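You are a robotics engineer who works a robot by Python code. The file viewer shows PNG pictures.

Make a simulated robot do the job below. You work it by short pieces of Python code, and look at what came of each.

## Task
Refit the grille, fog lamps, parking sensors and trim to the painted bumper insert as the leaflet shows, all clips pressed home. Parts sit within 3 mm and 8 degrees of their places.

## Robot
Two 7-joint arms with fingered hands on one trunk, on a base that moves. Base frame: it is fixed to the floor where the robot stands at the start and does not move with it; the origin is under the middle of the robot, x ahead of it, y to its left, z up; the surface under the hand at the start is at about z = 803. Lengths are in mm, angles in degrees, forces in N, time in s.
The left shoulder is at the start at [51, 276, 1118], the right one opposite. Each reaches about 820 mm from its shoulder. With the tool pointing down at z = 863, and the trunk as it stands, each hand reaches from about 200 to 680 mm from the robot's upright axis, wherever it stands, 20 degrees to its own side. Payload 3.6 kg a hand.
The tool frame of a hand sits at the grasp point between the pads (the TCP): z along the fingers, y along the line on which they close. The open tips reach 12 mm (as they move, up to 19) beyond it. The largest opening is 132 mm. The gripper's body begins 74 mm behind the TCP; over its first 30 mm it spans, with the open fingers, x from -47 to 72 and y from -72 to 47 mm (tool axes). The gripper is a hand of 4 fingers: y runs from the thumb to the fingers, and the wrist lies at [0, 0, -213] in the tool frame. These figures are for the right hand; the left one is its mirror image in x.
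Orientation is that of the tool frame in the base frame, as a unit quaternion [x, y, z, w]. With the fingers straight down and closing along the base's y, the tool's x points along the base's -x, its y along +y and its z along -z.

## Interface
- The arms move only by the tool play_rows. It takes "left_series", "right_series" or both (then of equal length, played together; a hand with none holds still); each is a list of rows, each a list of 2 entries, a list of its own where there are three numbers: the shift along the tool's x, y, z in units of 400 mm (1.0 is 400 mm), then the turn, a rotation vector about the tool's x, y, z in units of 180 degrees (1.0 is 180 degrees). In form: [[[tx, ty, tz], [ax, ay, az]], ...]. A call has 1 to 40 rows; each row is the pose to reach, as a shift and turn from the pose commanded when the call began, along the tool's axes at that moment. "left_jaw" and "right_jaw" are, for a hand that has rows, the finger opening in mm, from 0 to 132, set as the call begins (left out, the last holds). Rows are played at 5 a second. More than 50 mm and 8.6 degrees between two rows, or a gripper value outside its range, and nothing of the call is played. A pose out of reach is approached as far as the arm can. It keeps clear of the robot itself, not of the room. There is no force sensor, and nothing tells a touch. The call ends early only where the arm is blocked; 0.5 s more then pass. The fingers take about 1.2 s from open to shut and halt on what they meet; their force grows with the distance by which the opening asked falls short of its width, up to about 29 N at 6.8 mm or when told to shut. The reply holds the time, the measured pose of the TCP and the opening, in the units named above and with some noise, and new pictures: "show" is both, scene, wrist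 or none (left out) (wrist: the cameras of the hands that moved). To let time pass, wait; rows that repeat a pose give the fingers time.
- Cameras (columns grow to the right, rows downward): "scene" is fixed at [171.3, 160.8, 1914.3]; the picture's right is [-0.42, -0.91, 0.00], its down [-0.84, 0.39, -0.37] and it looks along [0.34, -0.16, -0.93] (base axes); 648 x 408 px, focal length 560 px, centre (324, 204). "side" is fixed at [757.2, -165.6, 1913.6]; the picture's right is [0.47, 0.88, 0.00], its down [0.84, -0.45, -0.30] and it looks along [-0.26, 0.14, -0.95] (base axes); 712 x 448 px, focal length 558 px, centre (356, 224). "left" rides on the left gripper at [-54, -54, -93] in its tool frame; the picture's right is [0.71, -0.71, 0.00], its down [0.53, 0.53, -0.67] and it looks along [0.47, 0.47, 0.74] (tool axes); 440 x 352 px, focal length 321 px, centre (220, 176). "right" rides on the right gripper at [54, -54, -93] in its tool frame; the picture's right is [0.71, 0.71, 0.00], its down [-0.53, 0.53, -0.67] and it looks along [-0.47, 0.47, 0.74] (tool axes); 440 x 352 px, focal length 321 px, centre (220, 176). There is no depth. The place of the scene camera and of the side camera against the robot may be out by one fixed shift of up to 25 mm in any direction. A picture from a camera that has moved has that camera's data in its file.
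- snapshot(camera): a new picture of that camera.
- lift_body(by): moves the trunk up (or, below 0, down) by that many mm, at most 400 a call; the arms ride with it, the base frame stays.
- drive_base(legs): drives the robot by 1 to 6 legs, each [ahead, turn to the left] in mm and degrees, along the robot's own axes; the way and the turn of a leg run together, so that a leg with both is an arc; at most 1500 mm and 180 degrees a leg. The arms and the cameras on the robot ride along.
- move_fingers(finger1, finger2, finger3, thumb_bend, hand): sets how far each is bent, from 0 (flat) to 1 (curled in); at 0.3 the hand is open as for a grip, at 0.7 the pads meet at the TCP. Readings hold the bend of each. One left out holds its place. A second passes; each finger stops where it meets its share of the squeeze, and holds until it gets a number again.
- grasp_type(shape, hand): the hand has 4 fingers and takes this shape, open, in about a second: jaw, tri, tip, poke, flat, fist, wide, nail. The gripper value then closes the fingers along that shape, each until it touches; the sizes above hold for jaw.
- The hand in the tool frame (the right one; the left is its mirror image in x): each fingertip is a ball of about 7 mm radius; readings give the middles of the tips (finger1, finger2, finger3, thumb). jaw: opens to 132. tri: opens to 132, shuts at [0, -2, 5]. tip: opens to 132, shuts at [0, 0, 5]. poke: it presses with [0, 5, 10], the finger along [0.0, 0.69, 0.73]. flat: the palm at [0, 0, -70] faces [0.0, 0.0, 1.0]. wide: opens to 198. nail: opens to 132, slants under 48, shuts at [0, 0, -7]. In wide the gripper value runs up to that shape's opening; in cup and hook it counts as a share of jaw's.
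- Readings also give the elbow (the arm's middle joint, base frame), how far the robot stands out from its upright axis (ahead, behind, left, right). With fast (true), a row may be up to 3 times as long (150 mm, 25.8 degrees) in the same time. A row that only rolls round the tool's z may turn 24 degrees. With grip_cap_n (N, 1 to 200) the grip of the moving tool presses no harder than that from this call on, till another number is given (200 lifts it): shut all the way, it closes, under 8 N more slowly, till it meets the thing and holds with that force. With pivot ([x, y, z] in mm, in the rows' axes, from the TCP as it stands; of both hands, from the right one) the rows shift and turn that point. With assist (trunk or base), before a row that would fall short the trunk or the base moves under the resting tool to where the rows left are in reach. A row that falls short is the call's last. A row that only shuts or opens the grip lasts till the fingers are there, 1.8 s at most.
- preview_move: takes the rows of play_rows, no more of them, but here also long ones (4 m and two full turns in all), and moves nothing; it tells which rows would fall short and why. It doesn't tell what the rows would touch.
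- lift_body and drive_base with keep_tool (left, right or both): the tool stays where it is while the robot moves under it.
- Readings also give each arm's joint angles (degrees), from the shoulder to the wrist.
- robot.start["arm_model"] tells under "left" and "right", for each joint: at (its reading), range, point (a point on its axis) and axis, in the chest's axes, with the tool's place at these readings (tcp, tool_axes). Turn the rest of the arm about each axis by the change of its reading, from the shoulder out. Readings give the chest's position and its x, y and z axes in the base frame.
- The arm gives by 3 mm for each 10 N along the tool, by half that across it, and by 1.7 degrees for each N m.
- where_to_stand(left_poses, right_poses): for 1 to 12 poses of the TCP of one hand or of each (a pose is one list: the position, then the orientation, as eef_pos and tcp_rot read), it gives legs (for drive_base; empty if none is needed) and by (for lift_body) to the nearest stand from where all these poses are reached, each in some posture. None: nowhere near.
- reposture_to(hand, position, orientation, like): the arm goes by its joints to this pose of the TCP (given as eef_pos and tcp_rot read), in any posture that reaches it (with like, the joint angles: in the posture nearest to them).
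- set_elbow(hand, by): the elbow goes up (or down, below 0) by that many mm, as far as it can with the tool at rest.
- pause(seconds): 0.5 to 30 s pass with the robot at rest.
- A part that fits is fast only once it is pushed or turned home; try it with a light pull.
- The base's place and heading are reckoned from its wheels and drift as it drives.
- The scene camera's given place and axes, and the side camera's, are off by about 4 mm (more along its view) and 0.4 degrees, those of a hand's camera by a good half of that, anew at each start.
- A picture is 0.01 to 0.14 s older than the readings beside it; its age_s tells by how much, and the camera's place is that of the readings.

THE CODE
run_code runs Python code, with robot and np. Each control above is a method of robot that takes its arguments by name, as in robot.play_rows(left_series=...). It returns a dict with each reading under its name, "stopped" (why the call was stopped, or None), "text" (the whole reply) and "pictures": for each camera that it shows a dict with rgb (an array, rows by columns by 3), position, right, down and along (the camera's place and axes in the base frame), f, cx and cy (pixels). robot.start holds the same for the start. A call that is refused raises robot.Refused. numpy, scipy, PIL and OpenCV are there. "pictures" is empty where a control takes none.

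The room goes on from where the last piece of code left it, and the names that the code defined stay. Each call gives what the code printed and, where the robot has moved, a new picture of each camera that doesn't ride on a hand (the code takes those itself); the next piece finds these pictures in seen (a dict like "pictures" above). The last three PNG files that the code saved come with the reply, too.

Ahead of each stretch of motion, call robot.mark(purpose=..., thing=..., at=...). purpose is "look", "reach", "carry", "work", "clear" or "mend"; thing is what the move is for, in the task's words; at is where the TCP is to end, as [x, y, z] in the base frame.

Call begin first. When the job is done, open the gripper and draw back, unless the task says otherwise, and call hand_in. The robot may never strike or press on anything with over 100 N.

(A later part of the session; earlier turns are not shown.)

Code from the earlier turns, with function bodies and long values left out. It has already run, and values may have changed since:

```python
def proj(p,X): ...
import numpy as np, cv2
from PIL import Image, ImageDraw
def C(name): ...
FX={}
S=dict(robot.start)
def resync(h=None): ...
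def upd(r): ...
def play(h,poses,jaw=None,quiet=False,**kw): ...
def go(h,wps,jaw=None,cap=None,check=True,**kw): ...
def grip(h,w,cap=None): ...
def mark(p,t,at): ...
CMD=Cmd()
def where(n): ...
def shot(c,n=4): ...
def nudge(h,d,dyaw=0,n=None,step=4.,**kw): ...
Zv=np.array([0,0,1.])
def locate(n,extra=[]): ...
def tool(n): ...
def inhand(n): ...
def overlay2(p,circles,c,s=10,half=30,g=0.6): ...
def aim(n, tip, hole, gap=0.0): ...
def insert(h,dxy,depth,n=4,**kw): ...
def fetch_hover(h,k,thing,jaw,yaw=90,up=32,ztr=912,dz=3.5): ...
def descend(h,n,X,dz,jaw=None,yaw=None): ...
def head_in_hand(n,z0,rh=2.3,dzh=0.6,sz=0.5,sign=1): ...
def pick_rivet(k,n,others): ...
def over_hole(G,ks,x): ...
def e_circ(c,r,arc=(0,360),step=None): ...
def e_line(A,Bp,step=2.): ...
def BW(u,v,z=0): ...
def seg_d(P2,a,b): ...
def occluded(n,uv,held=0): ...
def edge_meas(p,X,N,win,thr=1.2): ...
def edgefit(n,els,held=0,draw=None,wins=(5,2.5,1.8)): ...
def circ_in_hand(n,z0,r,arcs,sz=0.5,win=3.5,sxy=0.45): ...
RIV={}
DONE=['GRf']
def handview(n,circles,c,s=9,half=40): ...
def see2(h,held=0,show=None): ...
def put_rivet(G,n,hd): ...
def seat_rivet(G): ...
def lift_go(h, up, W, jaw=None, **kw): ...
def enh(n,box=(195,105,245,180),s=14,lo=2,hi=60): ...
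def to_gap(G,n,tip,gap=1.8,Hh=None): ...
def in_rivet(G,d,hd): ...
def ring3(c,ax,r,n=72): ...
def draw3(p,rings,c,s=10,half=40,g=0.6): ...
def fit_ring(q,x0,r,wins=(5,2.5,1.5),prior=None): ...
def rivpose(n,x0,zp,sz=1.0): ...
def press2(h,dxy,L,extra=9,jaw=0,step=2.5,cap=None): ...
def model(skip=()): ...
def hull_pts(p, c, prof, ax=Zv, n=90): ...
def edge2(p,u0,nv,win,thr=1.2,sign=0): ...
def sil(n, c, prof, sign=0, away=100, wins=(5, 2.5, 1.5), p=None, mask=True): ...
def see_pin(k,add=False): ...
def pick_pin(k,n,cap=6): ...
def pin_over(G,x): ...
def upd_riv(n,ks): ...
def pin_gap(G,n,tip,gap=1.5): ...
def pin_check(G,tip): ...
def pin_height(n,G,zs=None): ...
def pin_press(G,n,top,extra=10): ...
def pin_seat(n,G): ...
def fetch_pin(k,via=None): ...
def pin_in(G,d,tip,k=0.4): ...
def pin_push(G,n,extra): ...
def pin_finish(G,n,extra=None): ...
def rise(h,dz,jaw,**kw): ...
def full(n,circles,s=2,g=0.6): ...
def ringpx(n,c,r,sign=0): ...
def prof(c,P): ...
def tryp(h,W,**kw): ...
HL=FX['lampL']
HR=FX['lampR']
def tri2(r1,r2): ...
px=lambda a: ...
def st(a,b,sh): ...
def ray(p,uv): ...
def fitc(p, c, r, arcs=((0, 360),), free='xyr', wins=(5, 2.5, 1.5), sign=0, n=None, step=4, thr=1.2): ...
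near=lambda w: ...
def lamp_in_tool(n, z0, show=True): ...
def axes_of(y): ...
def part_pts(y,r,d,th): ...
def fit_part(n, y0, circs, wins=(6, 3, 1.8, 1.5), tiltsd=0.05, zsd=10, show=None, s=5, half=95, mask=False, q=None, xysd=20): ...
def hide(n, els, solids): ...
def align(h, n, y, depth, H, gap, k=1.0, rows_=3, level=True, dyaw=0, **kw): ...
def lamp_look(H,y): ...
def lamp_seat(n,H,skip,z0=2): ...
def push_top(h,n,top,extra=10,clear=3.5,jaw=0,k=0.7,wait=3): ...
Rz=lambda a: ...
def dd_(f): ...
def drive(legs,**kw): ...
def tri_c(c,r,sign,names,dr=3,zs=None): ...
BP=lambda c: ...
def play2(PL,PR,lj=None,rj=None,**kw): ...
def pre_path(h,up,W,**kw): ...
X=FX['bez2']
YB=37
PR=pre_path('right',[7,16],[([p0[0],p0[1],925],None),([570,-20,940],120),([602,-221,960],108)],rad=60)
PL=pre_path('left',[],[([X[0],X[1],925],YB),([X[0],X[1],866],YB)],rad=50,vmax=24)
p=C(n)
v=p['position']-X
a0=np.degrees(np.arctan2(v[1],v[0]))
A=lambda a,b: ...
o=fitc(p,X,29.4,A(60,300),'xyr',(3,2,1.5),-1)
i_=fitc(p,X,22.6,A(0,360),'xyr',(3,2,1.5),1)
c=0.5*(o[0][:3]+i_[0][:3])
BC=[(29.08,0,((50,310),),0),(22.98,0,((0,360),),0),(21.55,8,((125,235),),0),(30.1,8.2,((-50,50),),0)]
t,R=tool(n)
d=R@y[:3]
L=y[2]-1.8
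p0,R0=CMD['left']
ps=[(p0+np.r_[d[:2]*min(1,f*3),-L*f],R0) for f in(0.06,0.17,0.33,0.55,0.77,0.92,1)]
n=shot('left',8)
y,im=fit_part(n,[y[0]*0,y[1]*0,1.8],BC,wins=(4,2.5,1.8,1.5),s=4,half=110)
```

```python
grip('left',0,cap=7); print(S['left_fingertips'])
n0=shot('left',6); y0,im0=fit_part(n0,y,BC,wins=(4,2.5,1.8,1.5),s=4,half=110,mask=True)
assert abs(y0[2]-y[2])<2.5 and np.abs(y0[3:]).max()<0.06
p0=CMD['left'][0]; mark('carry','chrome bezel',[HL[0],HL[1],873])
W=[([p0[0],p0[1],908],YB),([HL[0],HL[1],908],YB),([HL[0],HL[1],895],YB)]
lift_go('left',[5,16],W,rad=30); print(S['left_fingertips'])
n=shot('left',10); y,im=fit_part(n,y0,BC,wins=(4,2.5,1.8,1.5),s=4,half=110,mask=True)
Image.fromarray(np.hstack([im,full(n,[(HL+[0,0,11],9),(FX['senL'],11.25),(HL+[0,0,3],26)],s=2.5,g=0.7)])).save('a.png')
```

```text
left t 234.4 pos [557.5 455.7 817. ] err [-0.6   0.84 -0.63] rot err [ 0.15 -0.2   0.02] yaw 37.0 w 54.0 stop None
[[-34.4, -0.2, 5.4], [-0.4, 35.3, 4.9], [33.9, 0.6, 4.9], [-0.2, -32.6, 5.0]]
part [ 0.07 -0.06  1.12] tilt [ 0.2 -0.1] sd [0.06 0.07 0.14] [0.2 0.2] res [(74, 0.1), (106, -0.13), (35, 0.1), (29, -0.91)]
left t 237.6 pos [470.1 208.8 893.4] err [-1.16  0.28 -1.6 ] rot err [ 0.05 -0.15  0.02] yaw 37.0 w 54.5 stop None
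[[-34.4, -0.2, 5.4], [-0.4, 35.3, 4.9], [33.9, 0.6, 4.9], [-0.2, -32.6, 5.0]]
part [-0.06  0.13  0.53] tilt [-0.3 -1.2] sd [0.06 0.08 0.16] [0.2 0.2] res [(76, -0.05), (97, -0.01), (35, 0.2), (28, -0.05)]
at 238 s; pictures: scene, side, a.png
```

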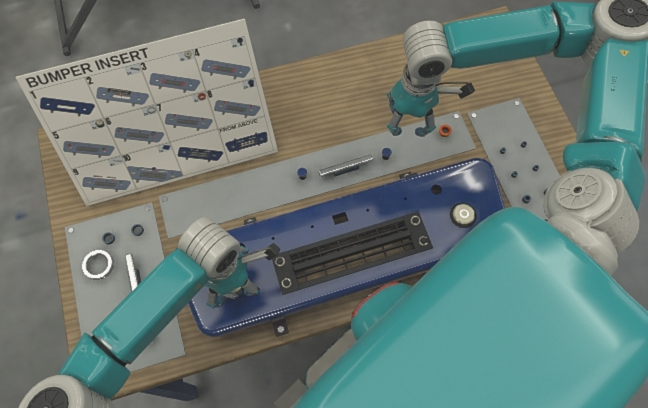

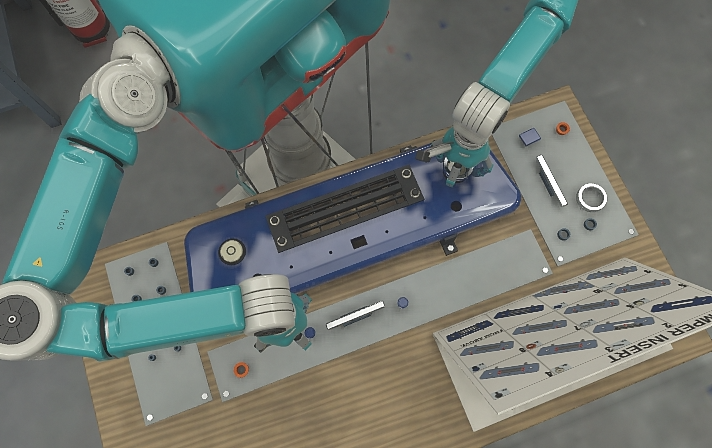

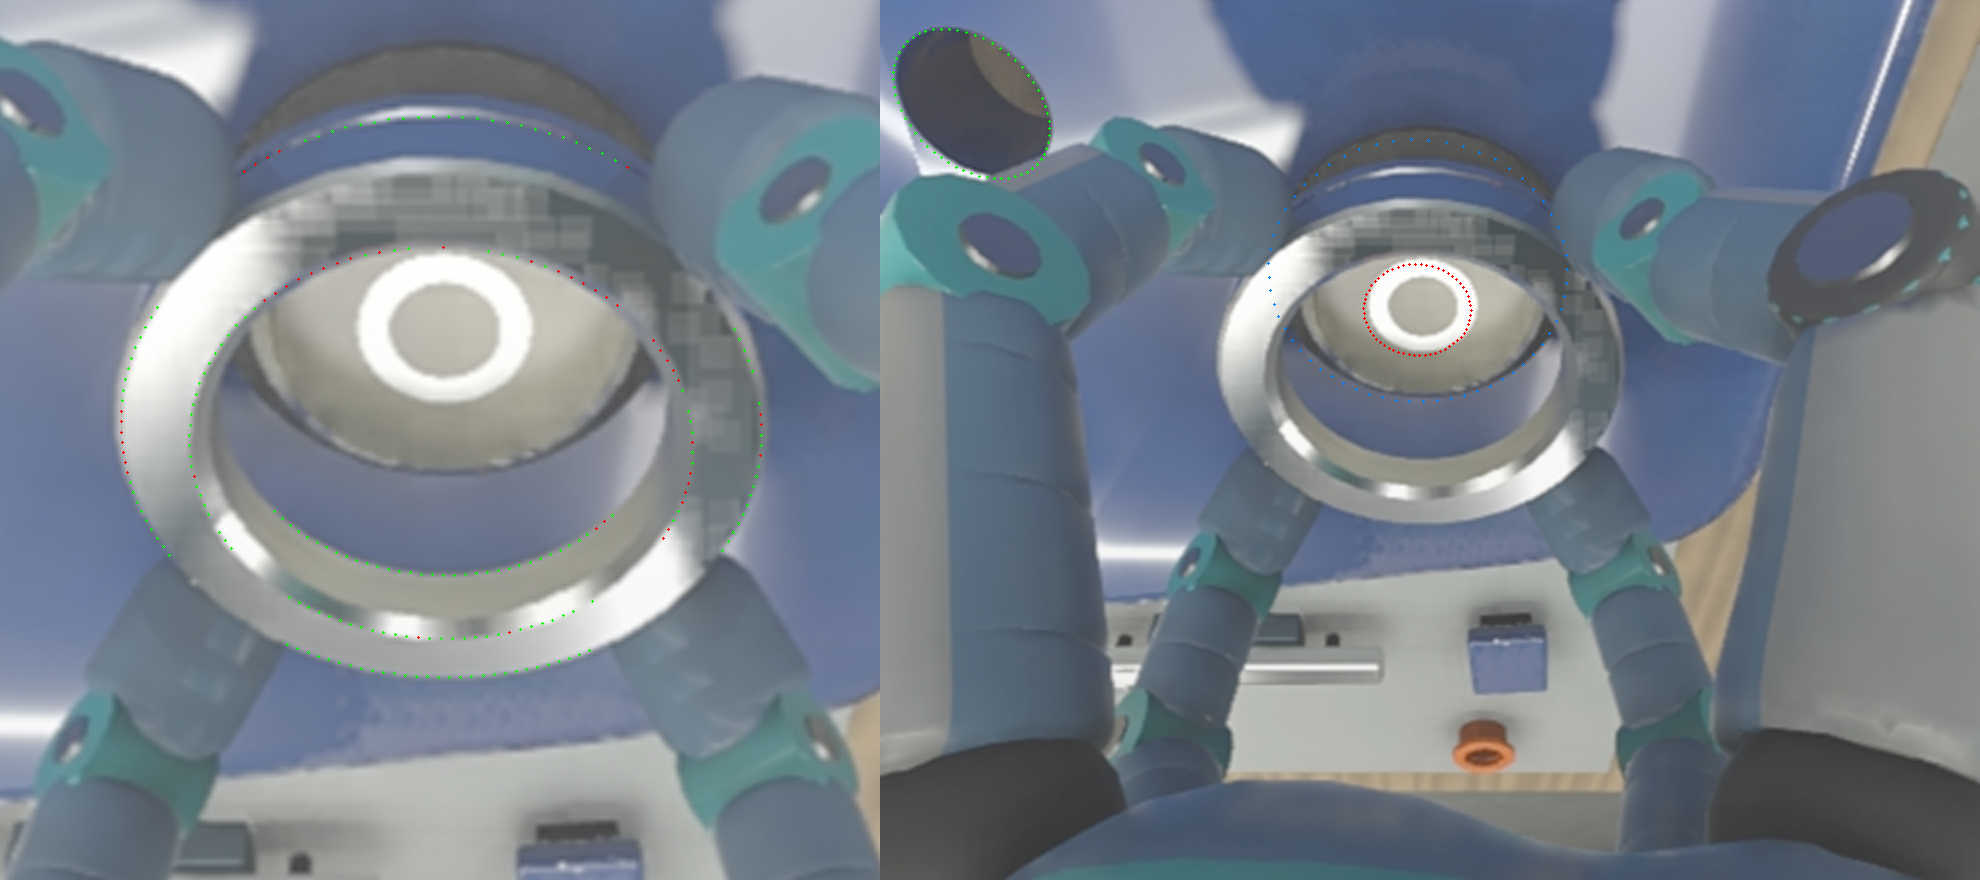

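```python
def lampE(H):
    c=H+[0,0,11.0]; return [e_circ(c,9,step=6),e_circ(c,5.95,step=9)]
def bez_look(H,y0,show=True):
    n=shot('left',10)
    E=hide(n,model(DONE),[(y0[:3]+d_*Zv,r_) for r_,d_ in[(30,0),(30.5,12.7)]])
    # the lamp's ring, where the bezel's bore shows it
    q=inhand(n); p=C(n); th=np.radians(np.arange(0,360,10)); ring=lambda r,d:proj(q,y0[:3]+[0,0,d]+r*np.stack([np.cos(th),np.sin(th),0*th],1)).astype(np.float32)
    for X,N in lampE(H):
        u=proj(p,X); k=np.array([min(cv2.pointPolygonTest(ring(21.5,d_),(float(a[0]),float(a[1])),True) for d_ in(1.5,8))>3.5 for a in u])
        if k.sum(): E.append((X[k],N[k]))
    im=edgefit(n,E,0); t,R=where(n); d=aim(n,y0[:3],H+[0,0,12.8],0); print(S['left_fingertips'])
    im1=handview(n,[(y0[:3]+d_*axes_of(y0)[2],r_) for r_,d_ in[(29.08,0),(22.98,0),(21.55,8),(30.3,12.7)]],y0[:3]+4*Zv,4,110)
    Image.fromarray(np.hstack([im1,im])).save('a.png'); return n,d
n,d=bez_look(HL,y0)
```

```text
edgefit left127 pn [ 0.91  0.92 -0.24  0.03 -0.   -0.06] sd [0.18 0.19 0.16] n 164 good 105 rms 0.27
left127 tool [471.29 209.25 893.56] d [ 0.03  0.73 -1.44] drot [ 0.1  -0.12 -0.02]
aim [  0.06  -0.75 -19.56]
[[-34.4, -0.2, 5.4], [-0.4, 35.3, 4.9], [33.9, 0.6, 4.9], [-0.2, -32.6, 5.0]]
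at 238 s; pictures: a.png
```

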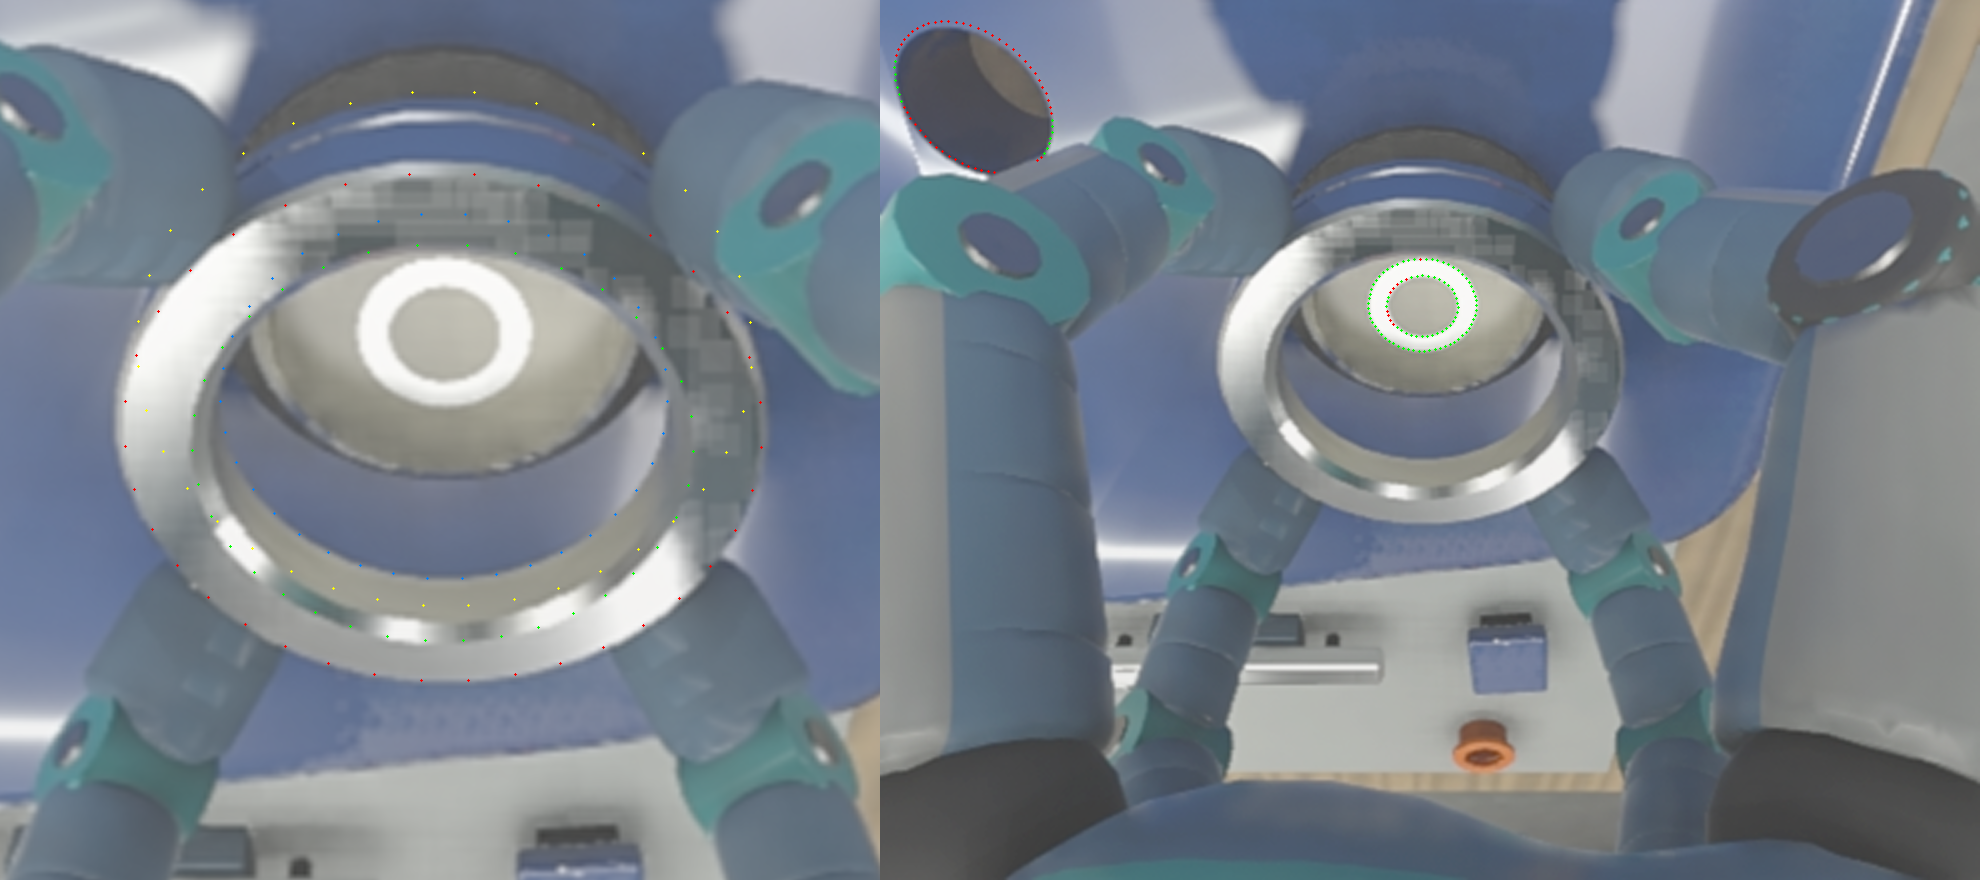

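```python
p0,R0=CMD['left']; dd=np.array([0.0,-0.3,0]); L=-d[2]-1.5
r=play('left',[(p0+dd-[0,0,L*f],R0) for f in(0.15,0.4,0.6,0.75,0.88,1)])
n,d=bez_look(HL,y0)
```

```text
left t 239.1 pos [470.9 209.2 876.1] err [-0.36  0.98 -0.84] rot err [ 0.05 -0.15  0.02] yaw 37.0 w 54.5 stop None
edgefit left128 pn [ 1.09 -0.01 -0.56  0.02  0.01 -0.08] sd [0.16 0.18 0.18] n 120 good 111 rms 0.18
left128 tool [471.84 209.29 875.17] d [ 0.57  1.07 -1.78] drot [ 0.08 -0.11 -0.06]
aim [-0.49 -0.79 -1.17]
[[-34.4, -0.2, 5.4], [-0.4, 35.3, 4.9], [33.9, 0.6, 4.9], [-0.2, -32.6, 5.0]]
at 239 s; pictures: scene, side, a.png
```

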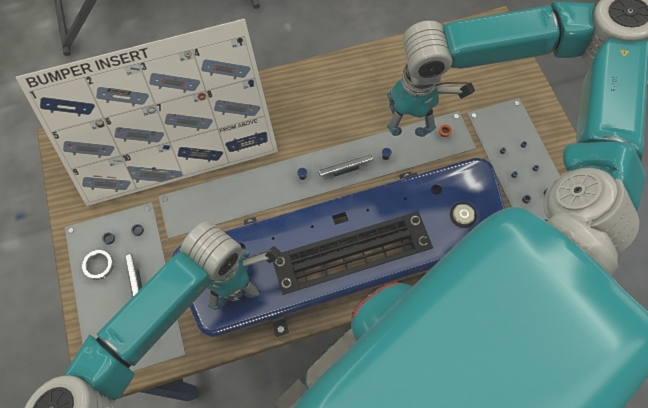

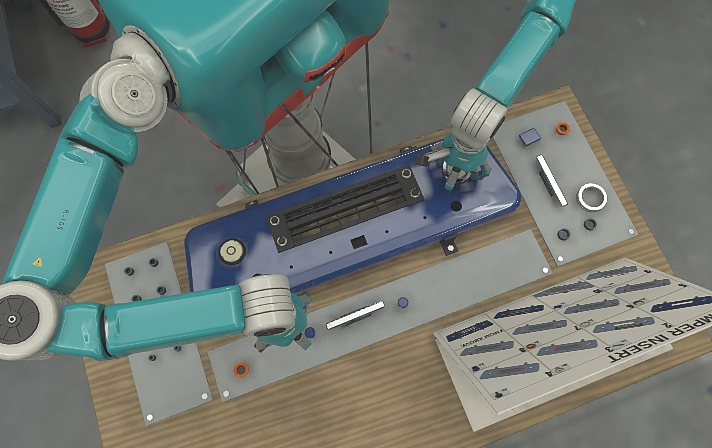

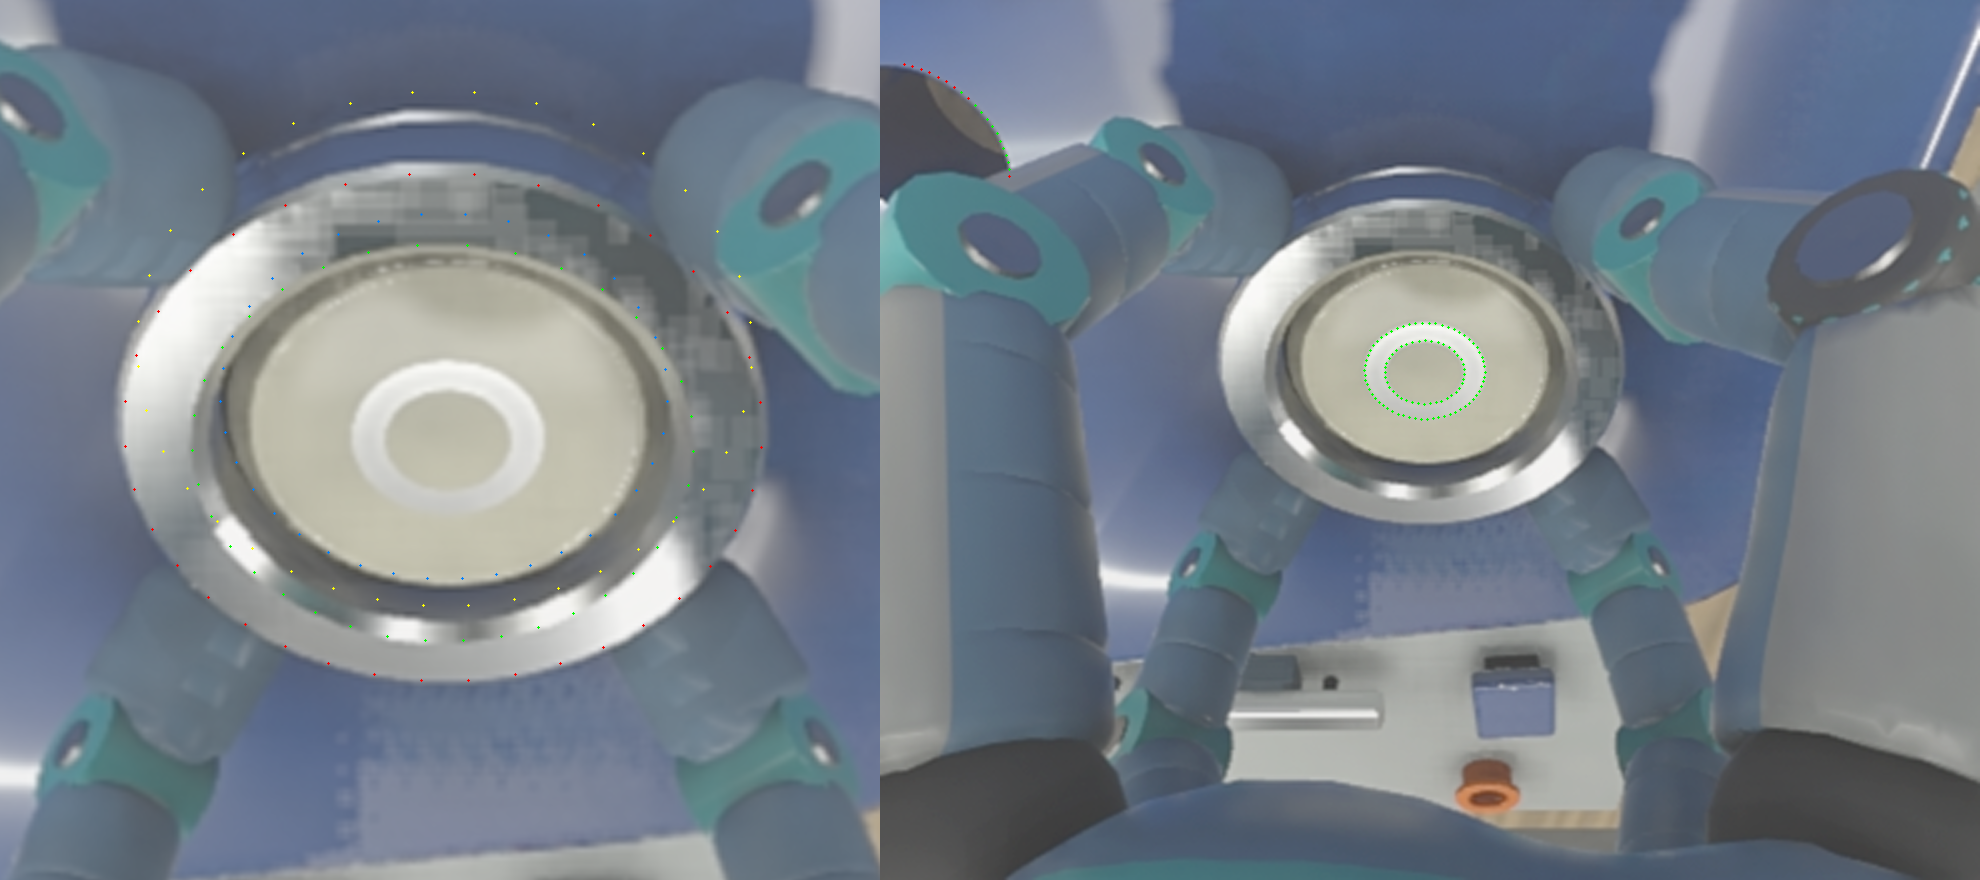

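```python
nudge('left',[-0.3,-0.3,-1.2],n=1,quiet=True)
mark('work','chrome bezel',[HL[0],HL[1],884])
p0,R0=CMD['left']
play('left',[(p0+[0,0,z],R0) for z in(0,0.5,7,15)],jaw=68)
n=shot('left',10); E=model(DONE)+lampE(HL-[0,0,0.5]); im=edgefit(n,E,0); t,R=where(n)
y,im1=fit_part(n,R.T@(HL+[0,0,13]-t),BC[:2],wins=(4,2.5,1.8,1.5),s=4,half=110,mask=True); top=t+R@y[:3]; print('bezel top',top-HL,np.degrees(R@axes_of(y)[2])[:2])
Image.fromarray(np.hstack([im1,im])).save('a.png')
```

```text
left t 241.6 pos [470.6 208.7 888.1] err [-0.36  0.78 -2.64] rot err [ 0.21 -0.36  0.02] yaw 37.0 w 66.5 stop None
edgefit left129 pn [ 0.26  0.05  0.82  0.03  0.03 -0.13] sd [0.17 0.18 0.14] n 132 good 131 rms 0.2
left129 tool [471.09 208.49 889.18] d [ 0.13  0.57 -1.56] drot [ 0.19 -0.24 -0.09]
part [ 0.   -0.25 16.61] tilt [0.2 0.1] sd [0.07 0.09 0.17] [0.2 0.2] res [(101, -0.0), (112, -0.0)]
bezel top [-0.3  -0.13 12.49] [0.24 0.39]
at 242 s; pictures: scene, side, a.png
```

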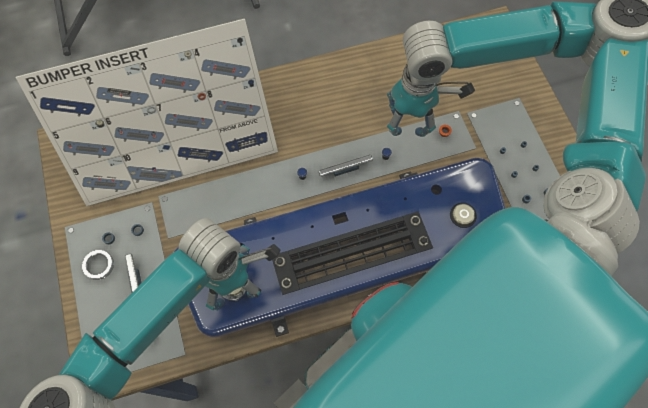

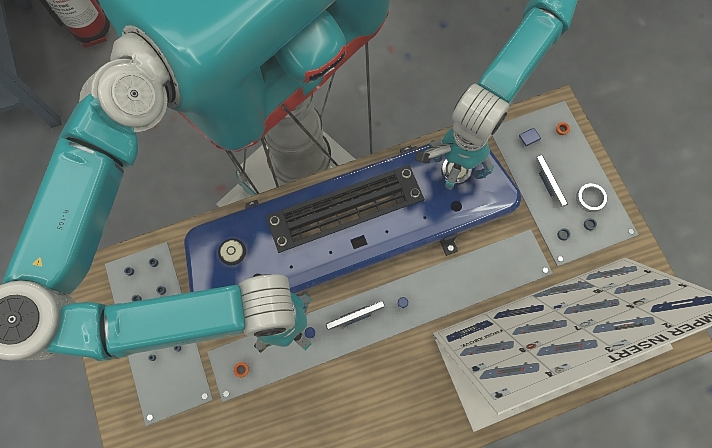

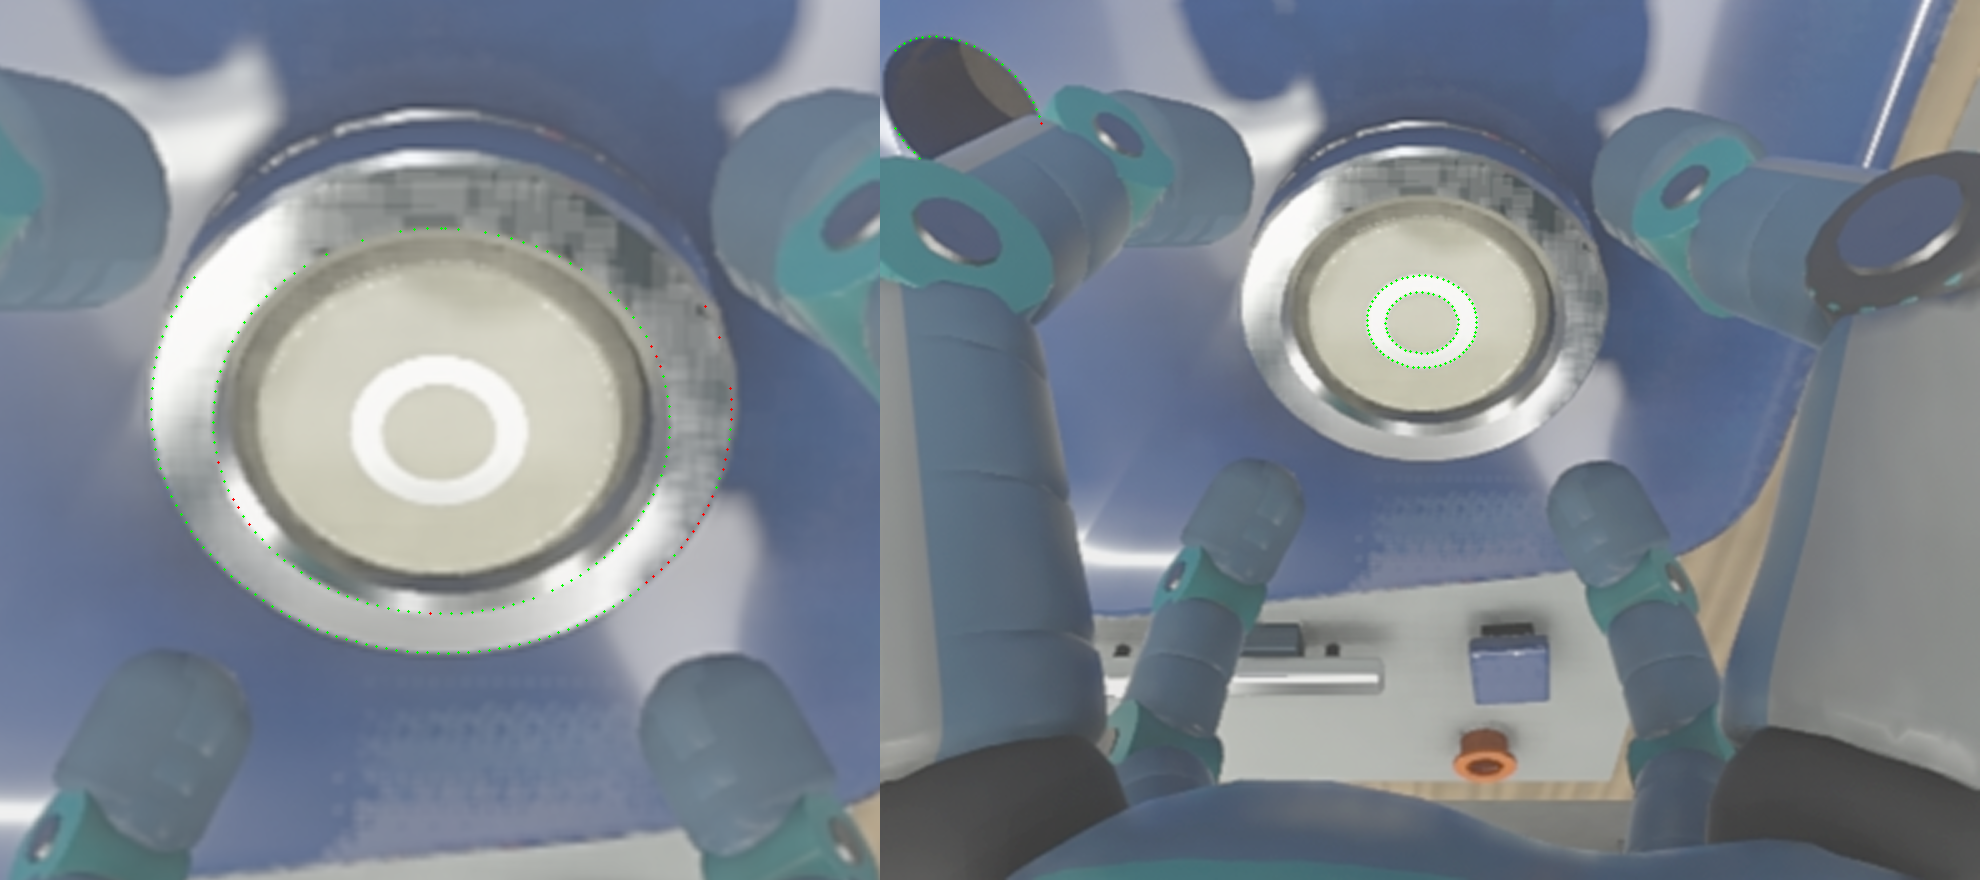

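```python
p0,R0=CMD['left']; dd=np.r_[(top[:2]-t[:2])*0.5,0]; L=t[2]-top[2]-12
zs=[0,0.5,2,L,L+2.5,L+5,L+7.5,L+9.5]
r=play('left',[(p0+dd-[0,0,z],R0) for z in zs],jaw=41,grip_cap_n=29); print(S['left_fingertips'])
if r['stopped']: resync('left')
n=shot('left',10); E=model(DONE)+lampE(HL-[0,0,0.5]); im=edgefit(n,E,0); t,R=where(n)
y,im1=fit_part(n,R.T@(HL+[0,0,12]-t),BC[:2],wins=(4,2.5,1.8,1.5),s=4,half=110,mask=True); top=t+R@y[:3]; print('bezel top',top-HL,np.degrees(R@axes_of(y)[2])[:2],'TCP',t-HL)
Image.fromarray(np.hstack([im1,im])).save('a.png')
```

```text
left t 244.1 pos [471.1 207.8 885.8] err [ 0.21 -0.08  9.17] rot err [ 0.56 -0.67  0.18] yaw 37.2 w 41.4 stop None
[[-26.3, 0.7, 5.0], [-0.2, 25.4, 4.7], [27.4, 0.2, 5.1], [-0.3, -27.2, 5.6]]
edgefit left130 pn [ 0.18 -0.09 -1.01 -0.02 -0.01 -0.02] sd [0.17 0.17 0.14] n 157 good 138 rms 0.2
left130 tool [471.47 207.97 884.96] d [0.57 0.09 8.33] drot [ 0.42 -0.63  0.1 ]
part [ 0.97  0.7  12.13] tilt [-1.1 -1.2] sd [0.13 0.15 0.24] [0.4 0.4] res [(48, -0.01), (69, 0.0)]
bezel top [ 0.31  0.73 12.76] [ 0.35 -1.16] TCP [ 0.2  -0.56 24.88]
at 244 s; pictures: scene, side, a.png
```

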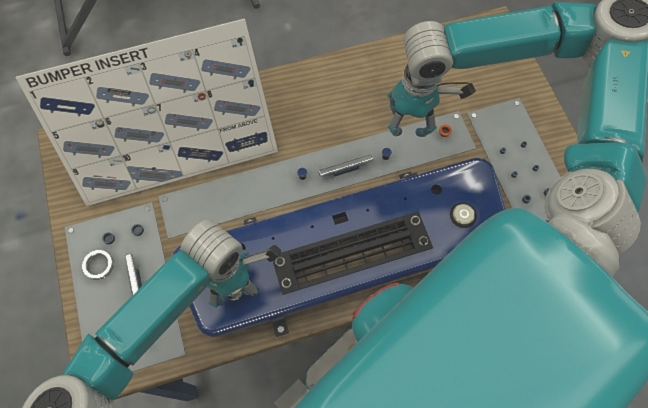

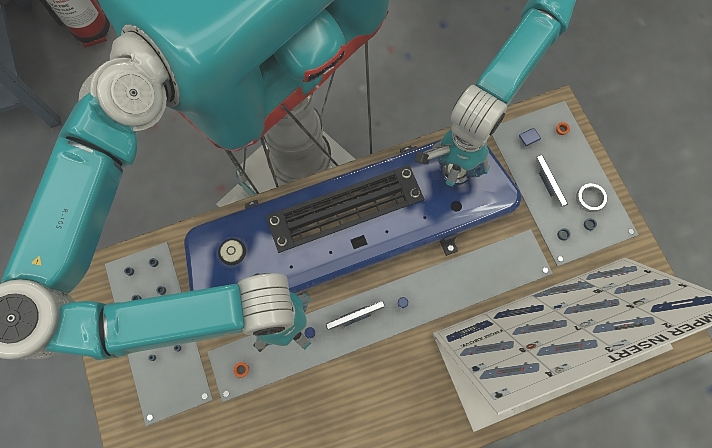

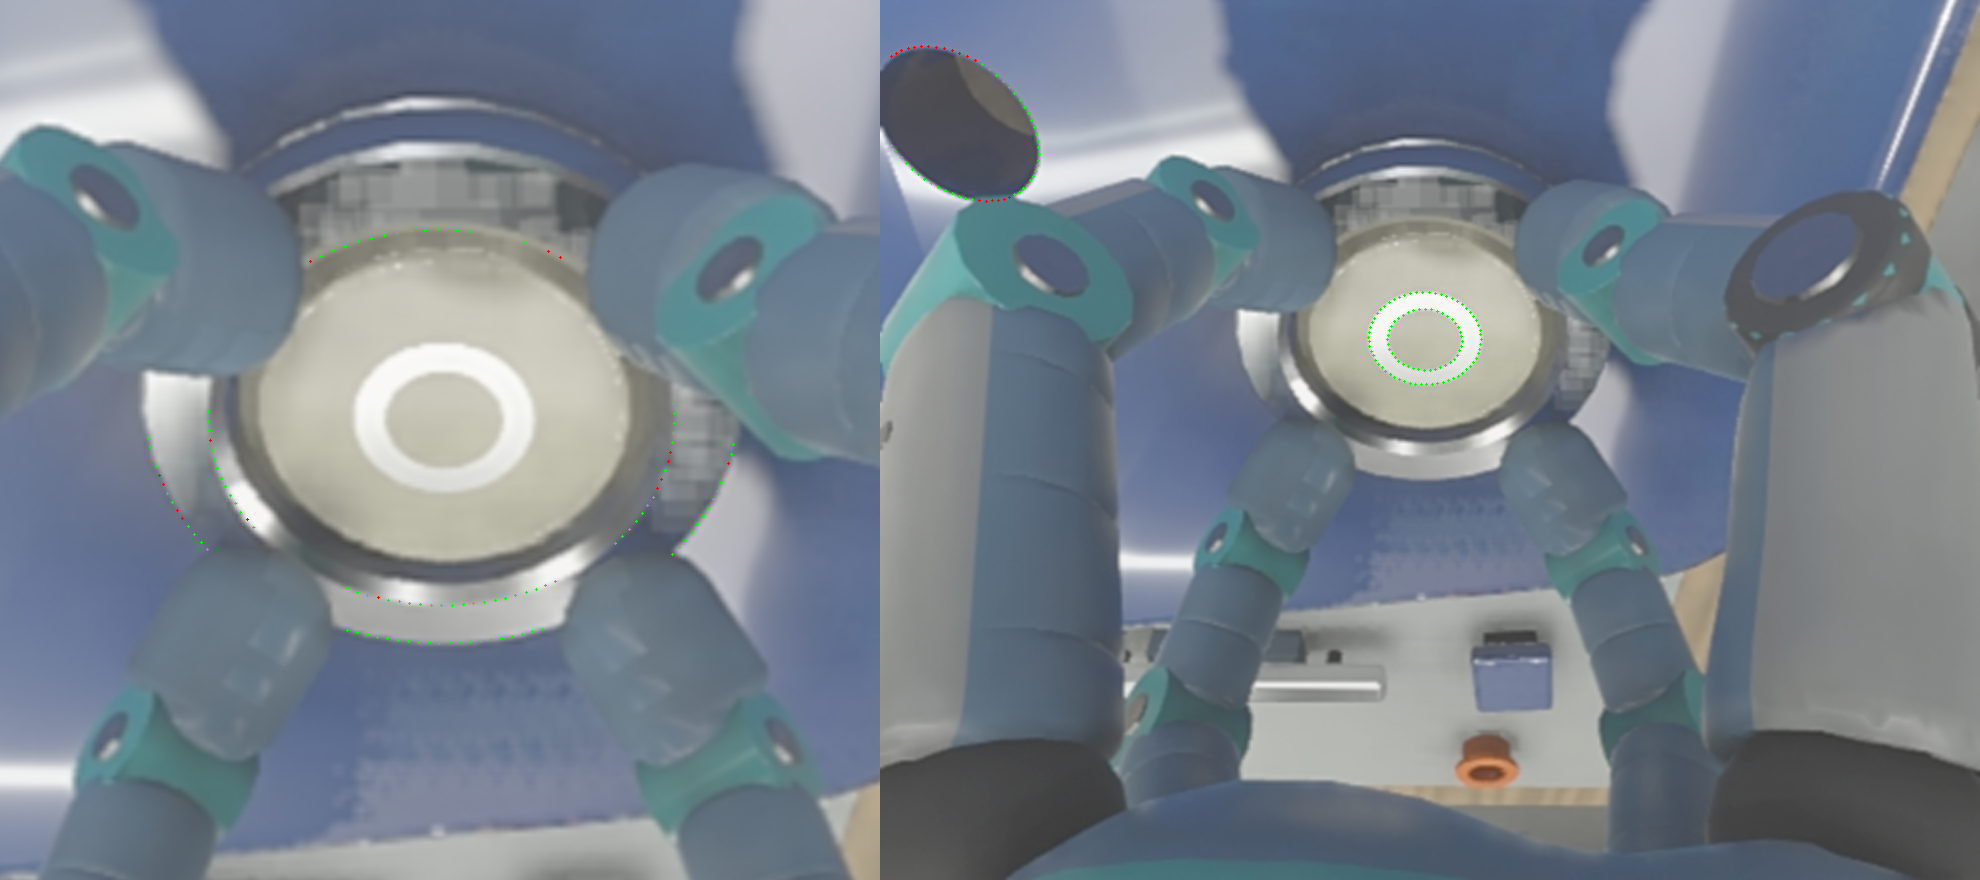

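```python
X=FX['bez1']; YB=20; mark('reach','chrome bezel',[X[0],X[1],817]); p0=CMD['left'][0]
W=[([p0[0],p0[1],910],37),([590,425,910],YB)]
lift_go('left',[8,18],W,jaw=74,rad=35); print(S['left_joint angles'])
r=drive([[0,-48]],keep_tool='left'); print(r['text'][:200]); print(S['left_joint angles'])
n=shot('left',8); where(n); Image.fromarray(full(n,BP(X),s=2.5,g=0.8)).save('a.png')
```

```text
left t 247.0 pos [590.9 425.2 909.7] err [ 0.9  0.2 -0.3] rot err [-0.09  0.07 -0.21] yaw 19.8 w 74.5 stop None
[70.2, 44.2, -69.5, 66.2, -96.9, 82.2, -143.3]
None [153.6, 23.7, -29.7] [154.2, 20.3, 1206.9] [587.7, 425.0, 909.7] [290.7, -495.9, 961.5] [ 171.3  160.8 1914.3]
t: 254.8
left_eef_pos: [587.7, 425.0, 909.7]
left_tcp_rot: [0.574, 0.819, 0.003, -0.001]
left_width: 73.9
left_shape: jaw
left_bend: [0.47, 0.47, 0.47, 0.48]
left_fingertips: [[-43.5, 0.7, 4.6], [0.1,
[26.4, 125.0, -78.6, 125.3, -82.6, 33.8, -122.8]
left131 tool [587.16 425.39 910.42] d [-0.54  0.39  0.72] drot [-0.04 -0.   -0.03]
at 255 s; pictures: scene, side, a.png
```

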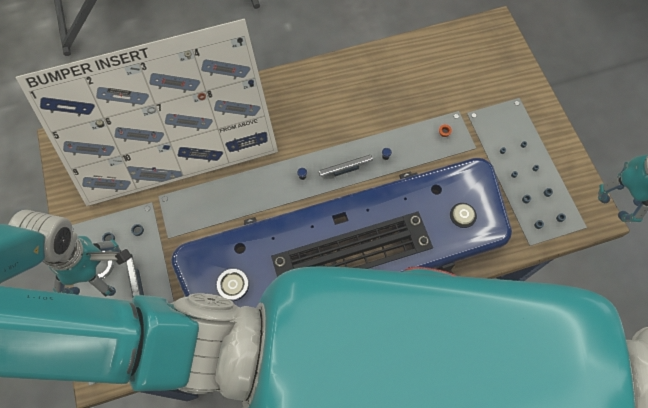

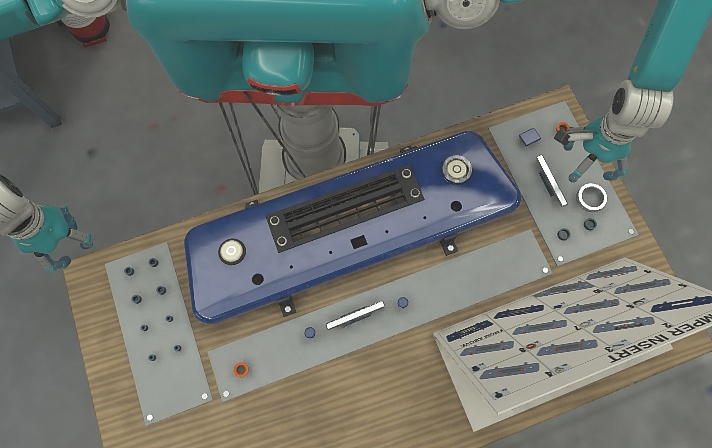

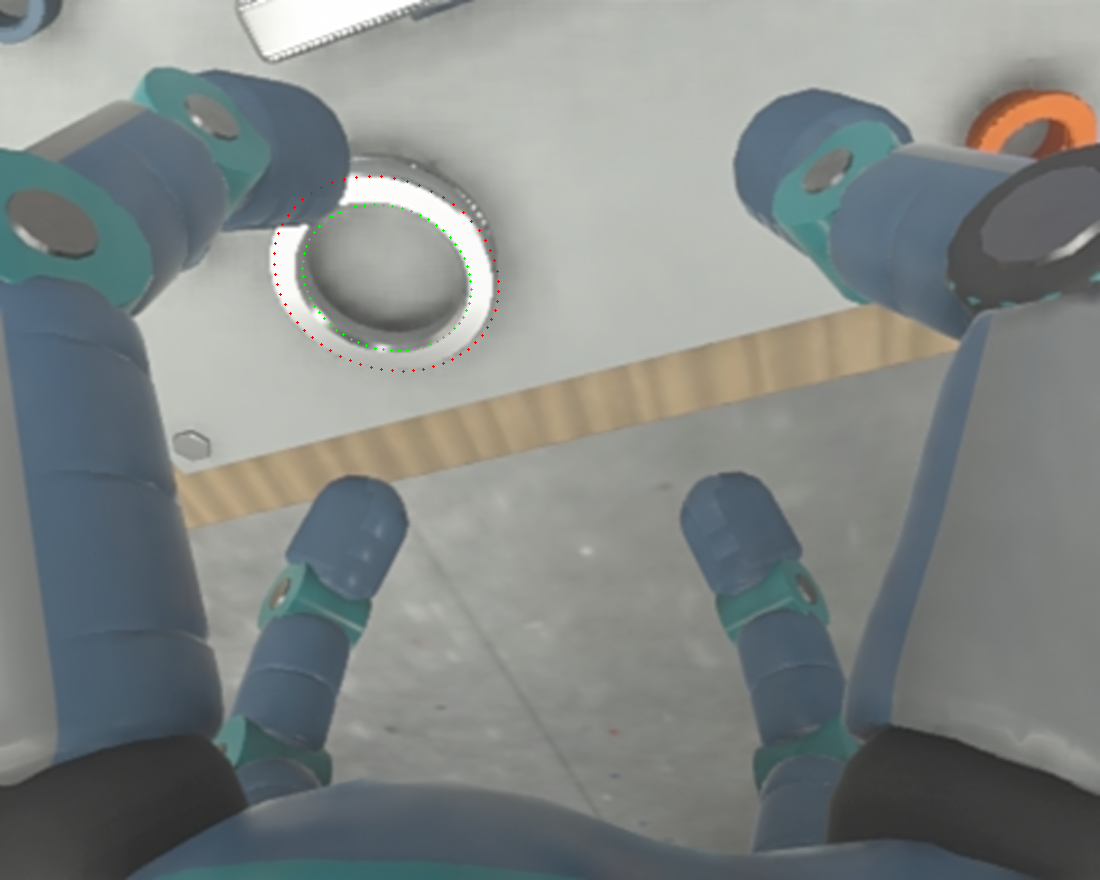

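```python
for yw in(20,-10):
    print(yw,tryp('left',[([X[0],X[1],908],20),([560,100,908],yw),([HR[0],HR[1],908],yw),([HR[0],HR[1],862],yw)])[:330])
go('left',[([X[0],X[1],900],YB),([X[0],X[1],838],YB)],rad=30,vend=6,acc=12,vmax=26)
n=shot('left',8); t,R=where(n); y,im=fit_part(n,R.T@(X-t),BC[:3],wins=(4,2.5,1.8,1.5),s=4,half=110,mask=True); print(t+R@y[:3]-X)
Image.fromarray(np.hstack([im,full(n,[],s=2.5,g=0.8)])).save('a.png')
```

```text
20 every row is in reach
left fingertips at the last pose, as now bent (base frame): [[424.0, -298.0, 857.0], [451.0, -241.0, 857.0], [394.0, -215.0, 857.0], [368.0, -271.0, 857.0]]
-10 every row is in reach
left fingertips at the last pose, as now bent (base frame): [[401.0, -300.0, 857.0], [453.0, -264.0, 857.0], [416.0, -213.0, 857.0], [366.0, -249.0, 857.0]]
left t 256.9 pos [641.5 443.1 836.5] err [ 0.    0.61 -1.5 ] rot err [0.32 0.06 0.2 ] yaw 20.2 w 73.9 stop None
left132 tool [641.75 442.59 837.26] d [ 0.25  0.1  -0.74] drot [0.27 0.02 0.18]
part [-2.64  0.1  22.07] tilt [-0.2  0.2] sd [0.07 0.06 0.16] [0.2 0.2] res [(103, -0.11), (116, -0.03), (35, 0.17)]
[ 1.24 -2.24 -0.5 ]
at 257 s; pictures: scene, side, a.png
```

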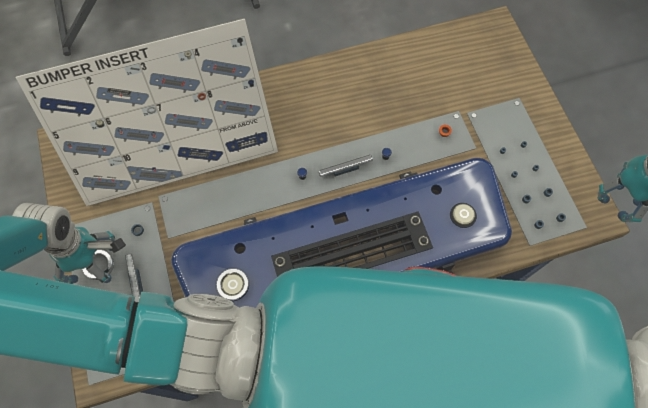

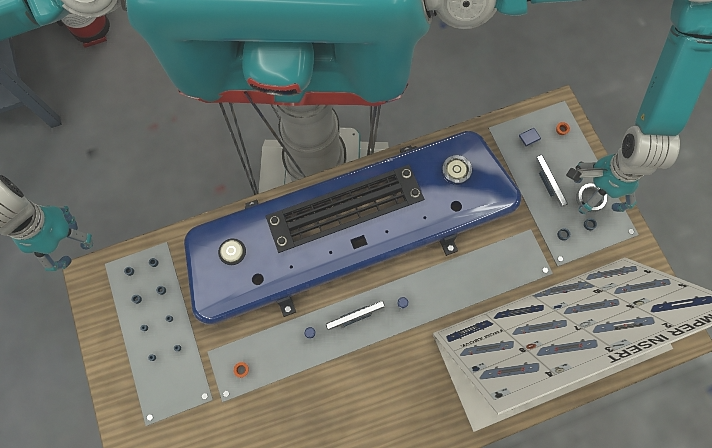

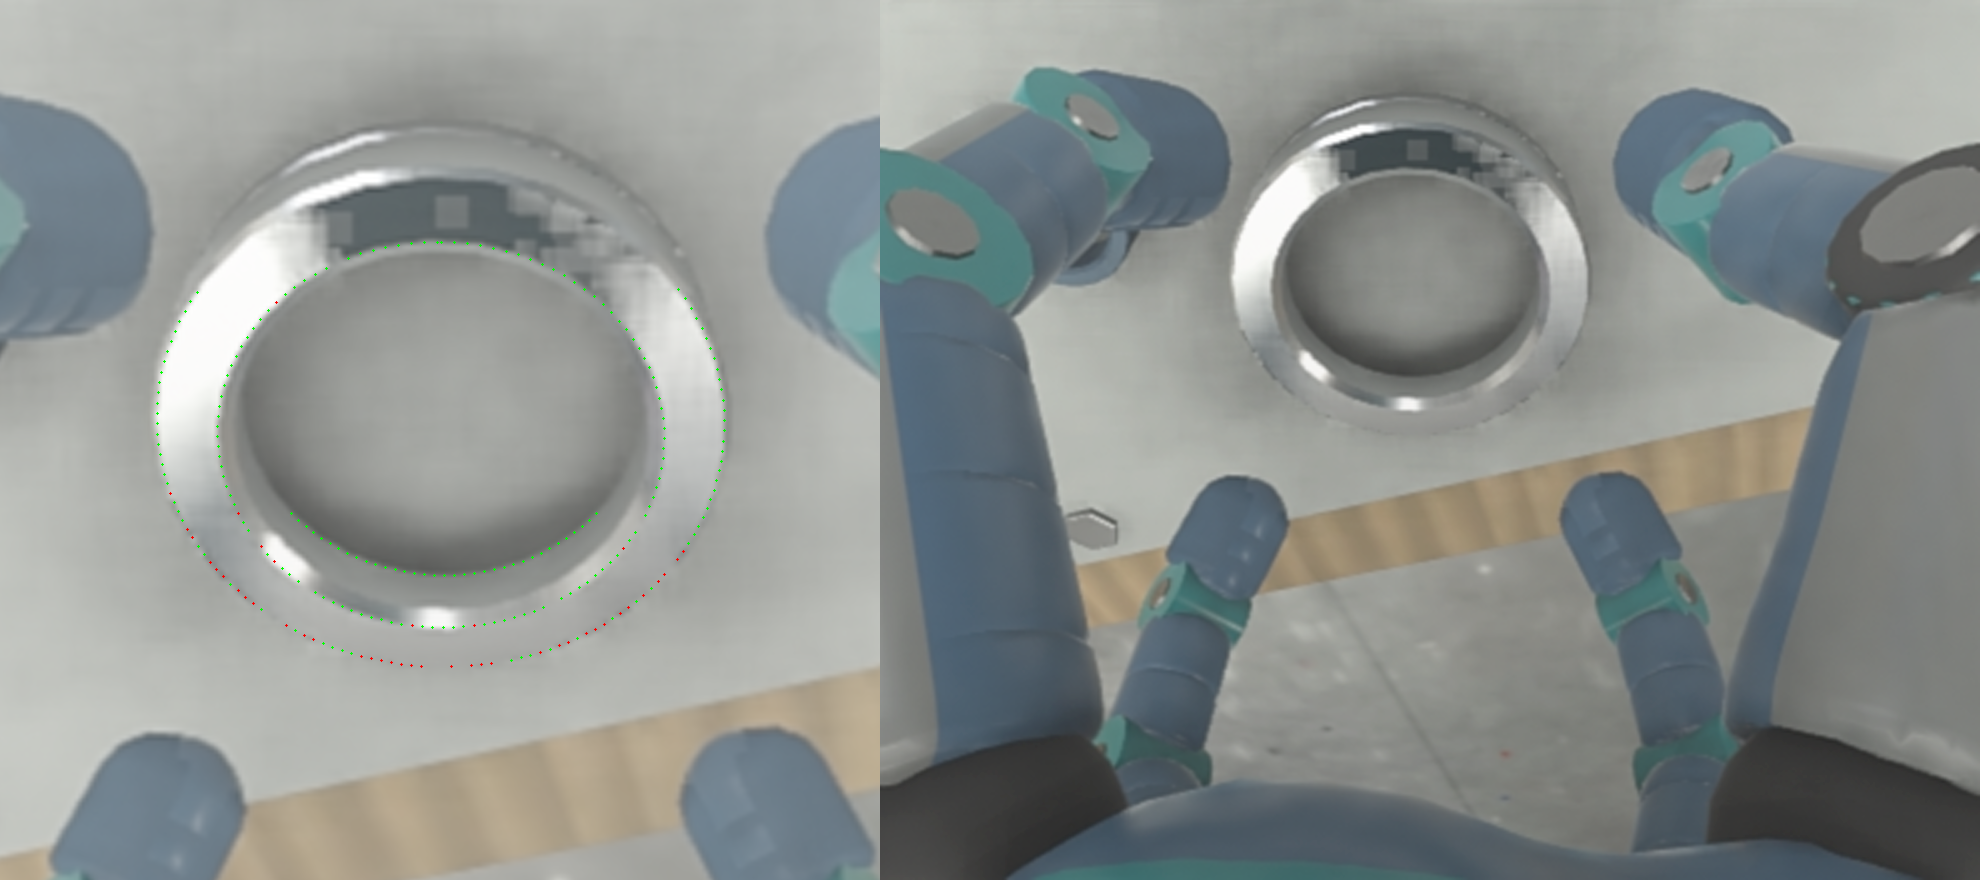

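```python
obs_b1=(t+R@y[:3]).copy()
d=R@y[:3]; insert('left',d[:2],y[2]-1.6,n=4)
n=shot('left',8); y,im=fit_part(n,[0,0,1.6],BC[:3],wins=(4,2.5,1.8,1.5),s=4,half=110,mask=True)
assert np.linalg.norm(y[:2])<1.8 and abs(y[2]-1.5)<1.2
grip('left',0,cap=7); print(S['left_fingertips'])
n0=shot('left',6); y0,im0=fit_part(n0,y,BC[:3],wins=(4,2.5,1.8,1.5),s=4,half=110,mask=True)
assert abs(y0[2]-y[2])<2.5 and np.abs(y0[3:]).max()<0.06
p0=CMD['left'][0]; mark('carry','chrome bezel',[HR[0],HR[1],873])
W=[([p0[0],p0[1],910],20),([570,60,910],10),([HR[0]+1,HR[1]-1,910],0),([HR[0]+1,HR[1]-1,896],0)]
lift_go('left',[5,16],W,rad=35); print(S['left_fingertips'])
n=shot('left',10)
Image.fromarray(np.hstack([im0,full(n,[(HR+[0,0,10.5],9),(FX['senR'],11.25),(HR+[0,0,3],26),(FX['sRo'],3.1),(RIV['GRf'],8.9),(RIV['GRn'],8.9)],s=2.5,g=0.7)])).save('a.png')
```

```text
left t 258.0 pos [640.7 441.2 817.8] err [-1.79  1.05  0.27] rot err [0.32 0.06 0.04] yaw 20.0 w 73.9 stop None
part [-0.54  0.58  1.97] tilt [-0.3  0.2] sd [0.07 0.07 0.14] [0.2 0.2] res [(102, 0.07), (120, -0.11), (35, 0.18)]
left t 259.3 pos [641.  441.1 817.5] err [-1.49  0.95 -0.03] rot err [0.32 0.06 0.04] yaw 20.0 w 54.8 stop None
[[-35.0, -0.3, 5.5], [0.6, 35.0, 4.2], [33.7, -0.6, 4.2], [0.3, -33.7, 4.9]]
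part [-0.47  0.33  1.1 ] tilt [-0.3 -0.3] sd [0.08 0.07 0.15] [0.2 0.2] res [(71, 0.09), (104, -0.1), (35, 0.19)]
left t 265.0 pos [ 408.3 -257.4  894.9] err [-2.37  1.03 -1.1 ] rot err [0.16 0.   0.  ] yaw 0.0 w 54.9 stop None
[[-34.4, 0.0, 4.8], [0.6, 35.0, 4.2], [33.7, -0.6, 4.2], [0.3, -33.7, 4.9]]
at 265 s; pictures: scene, side, a.png
```

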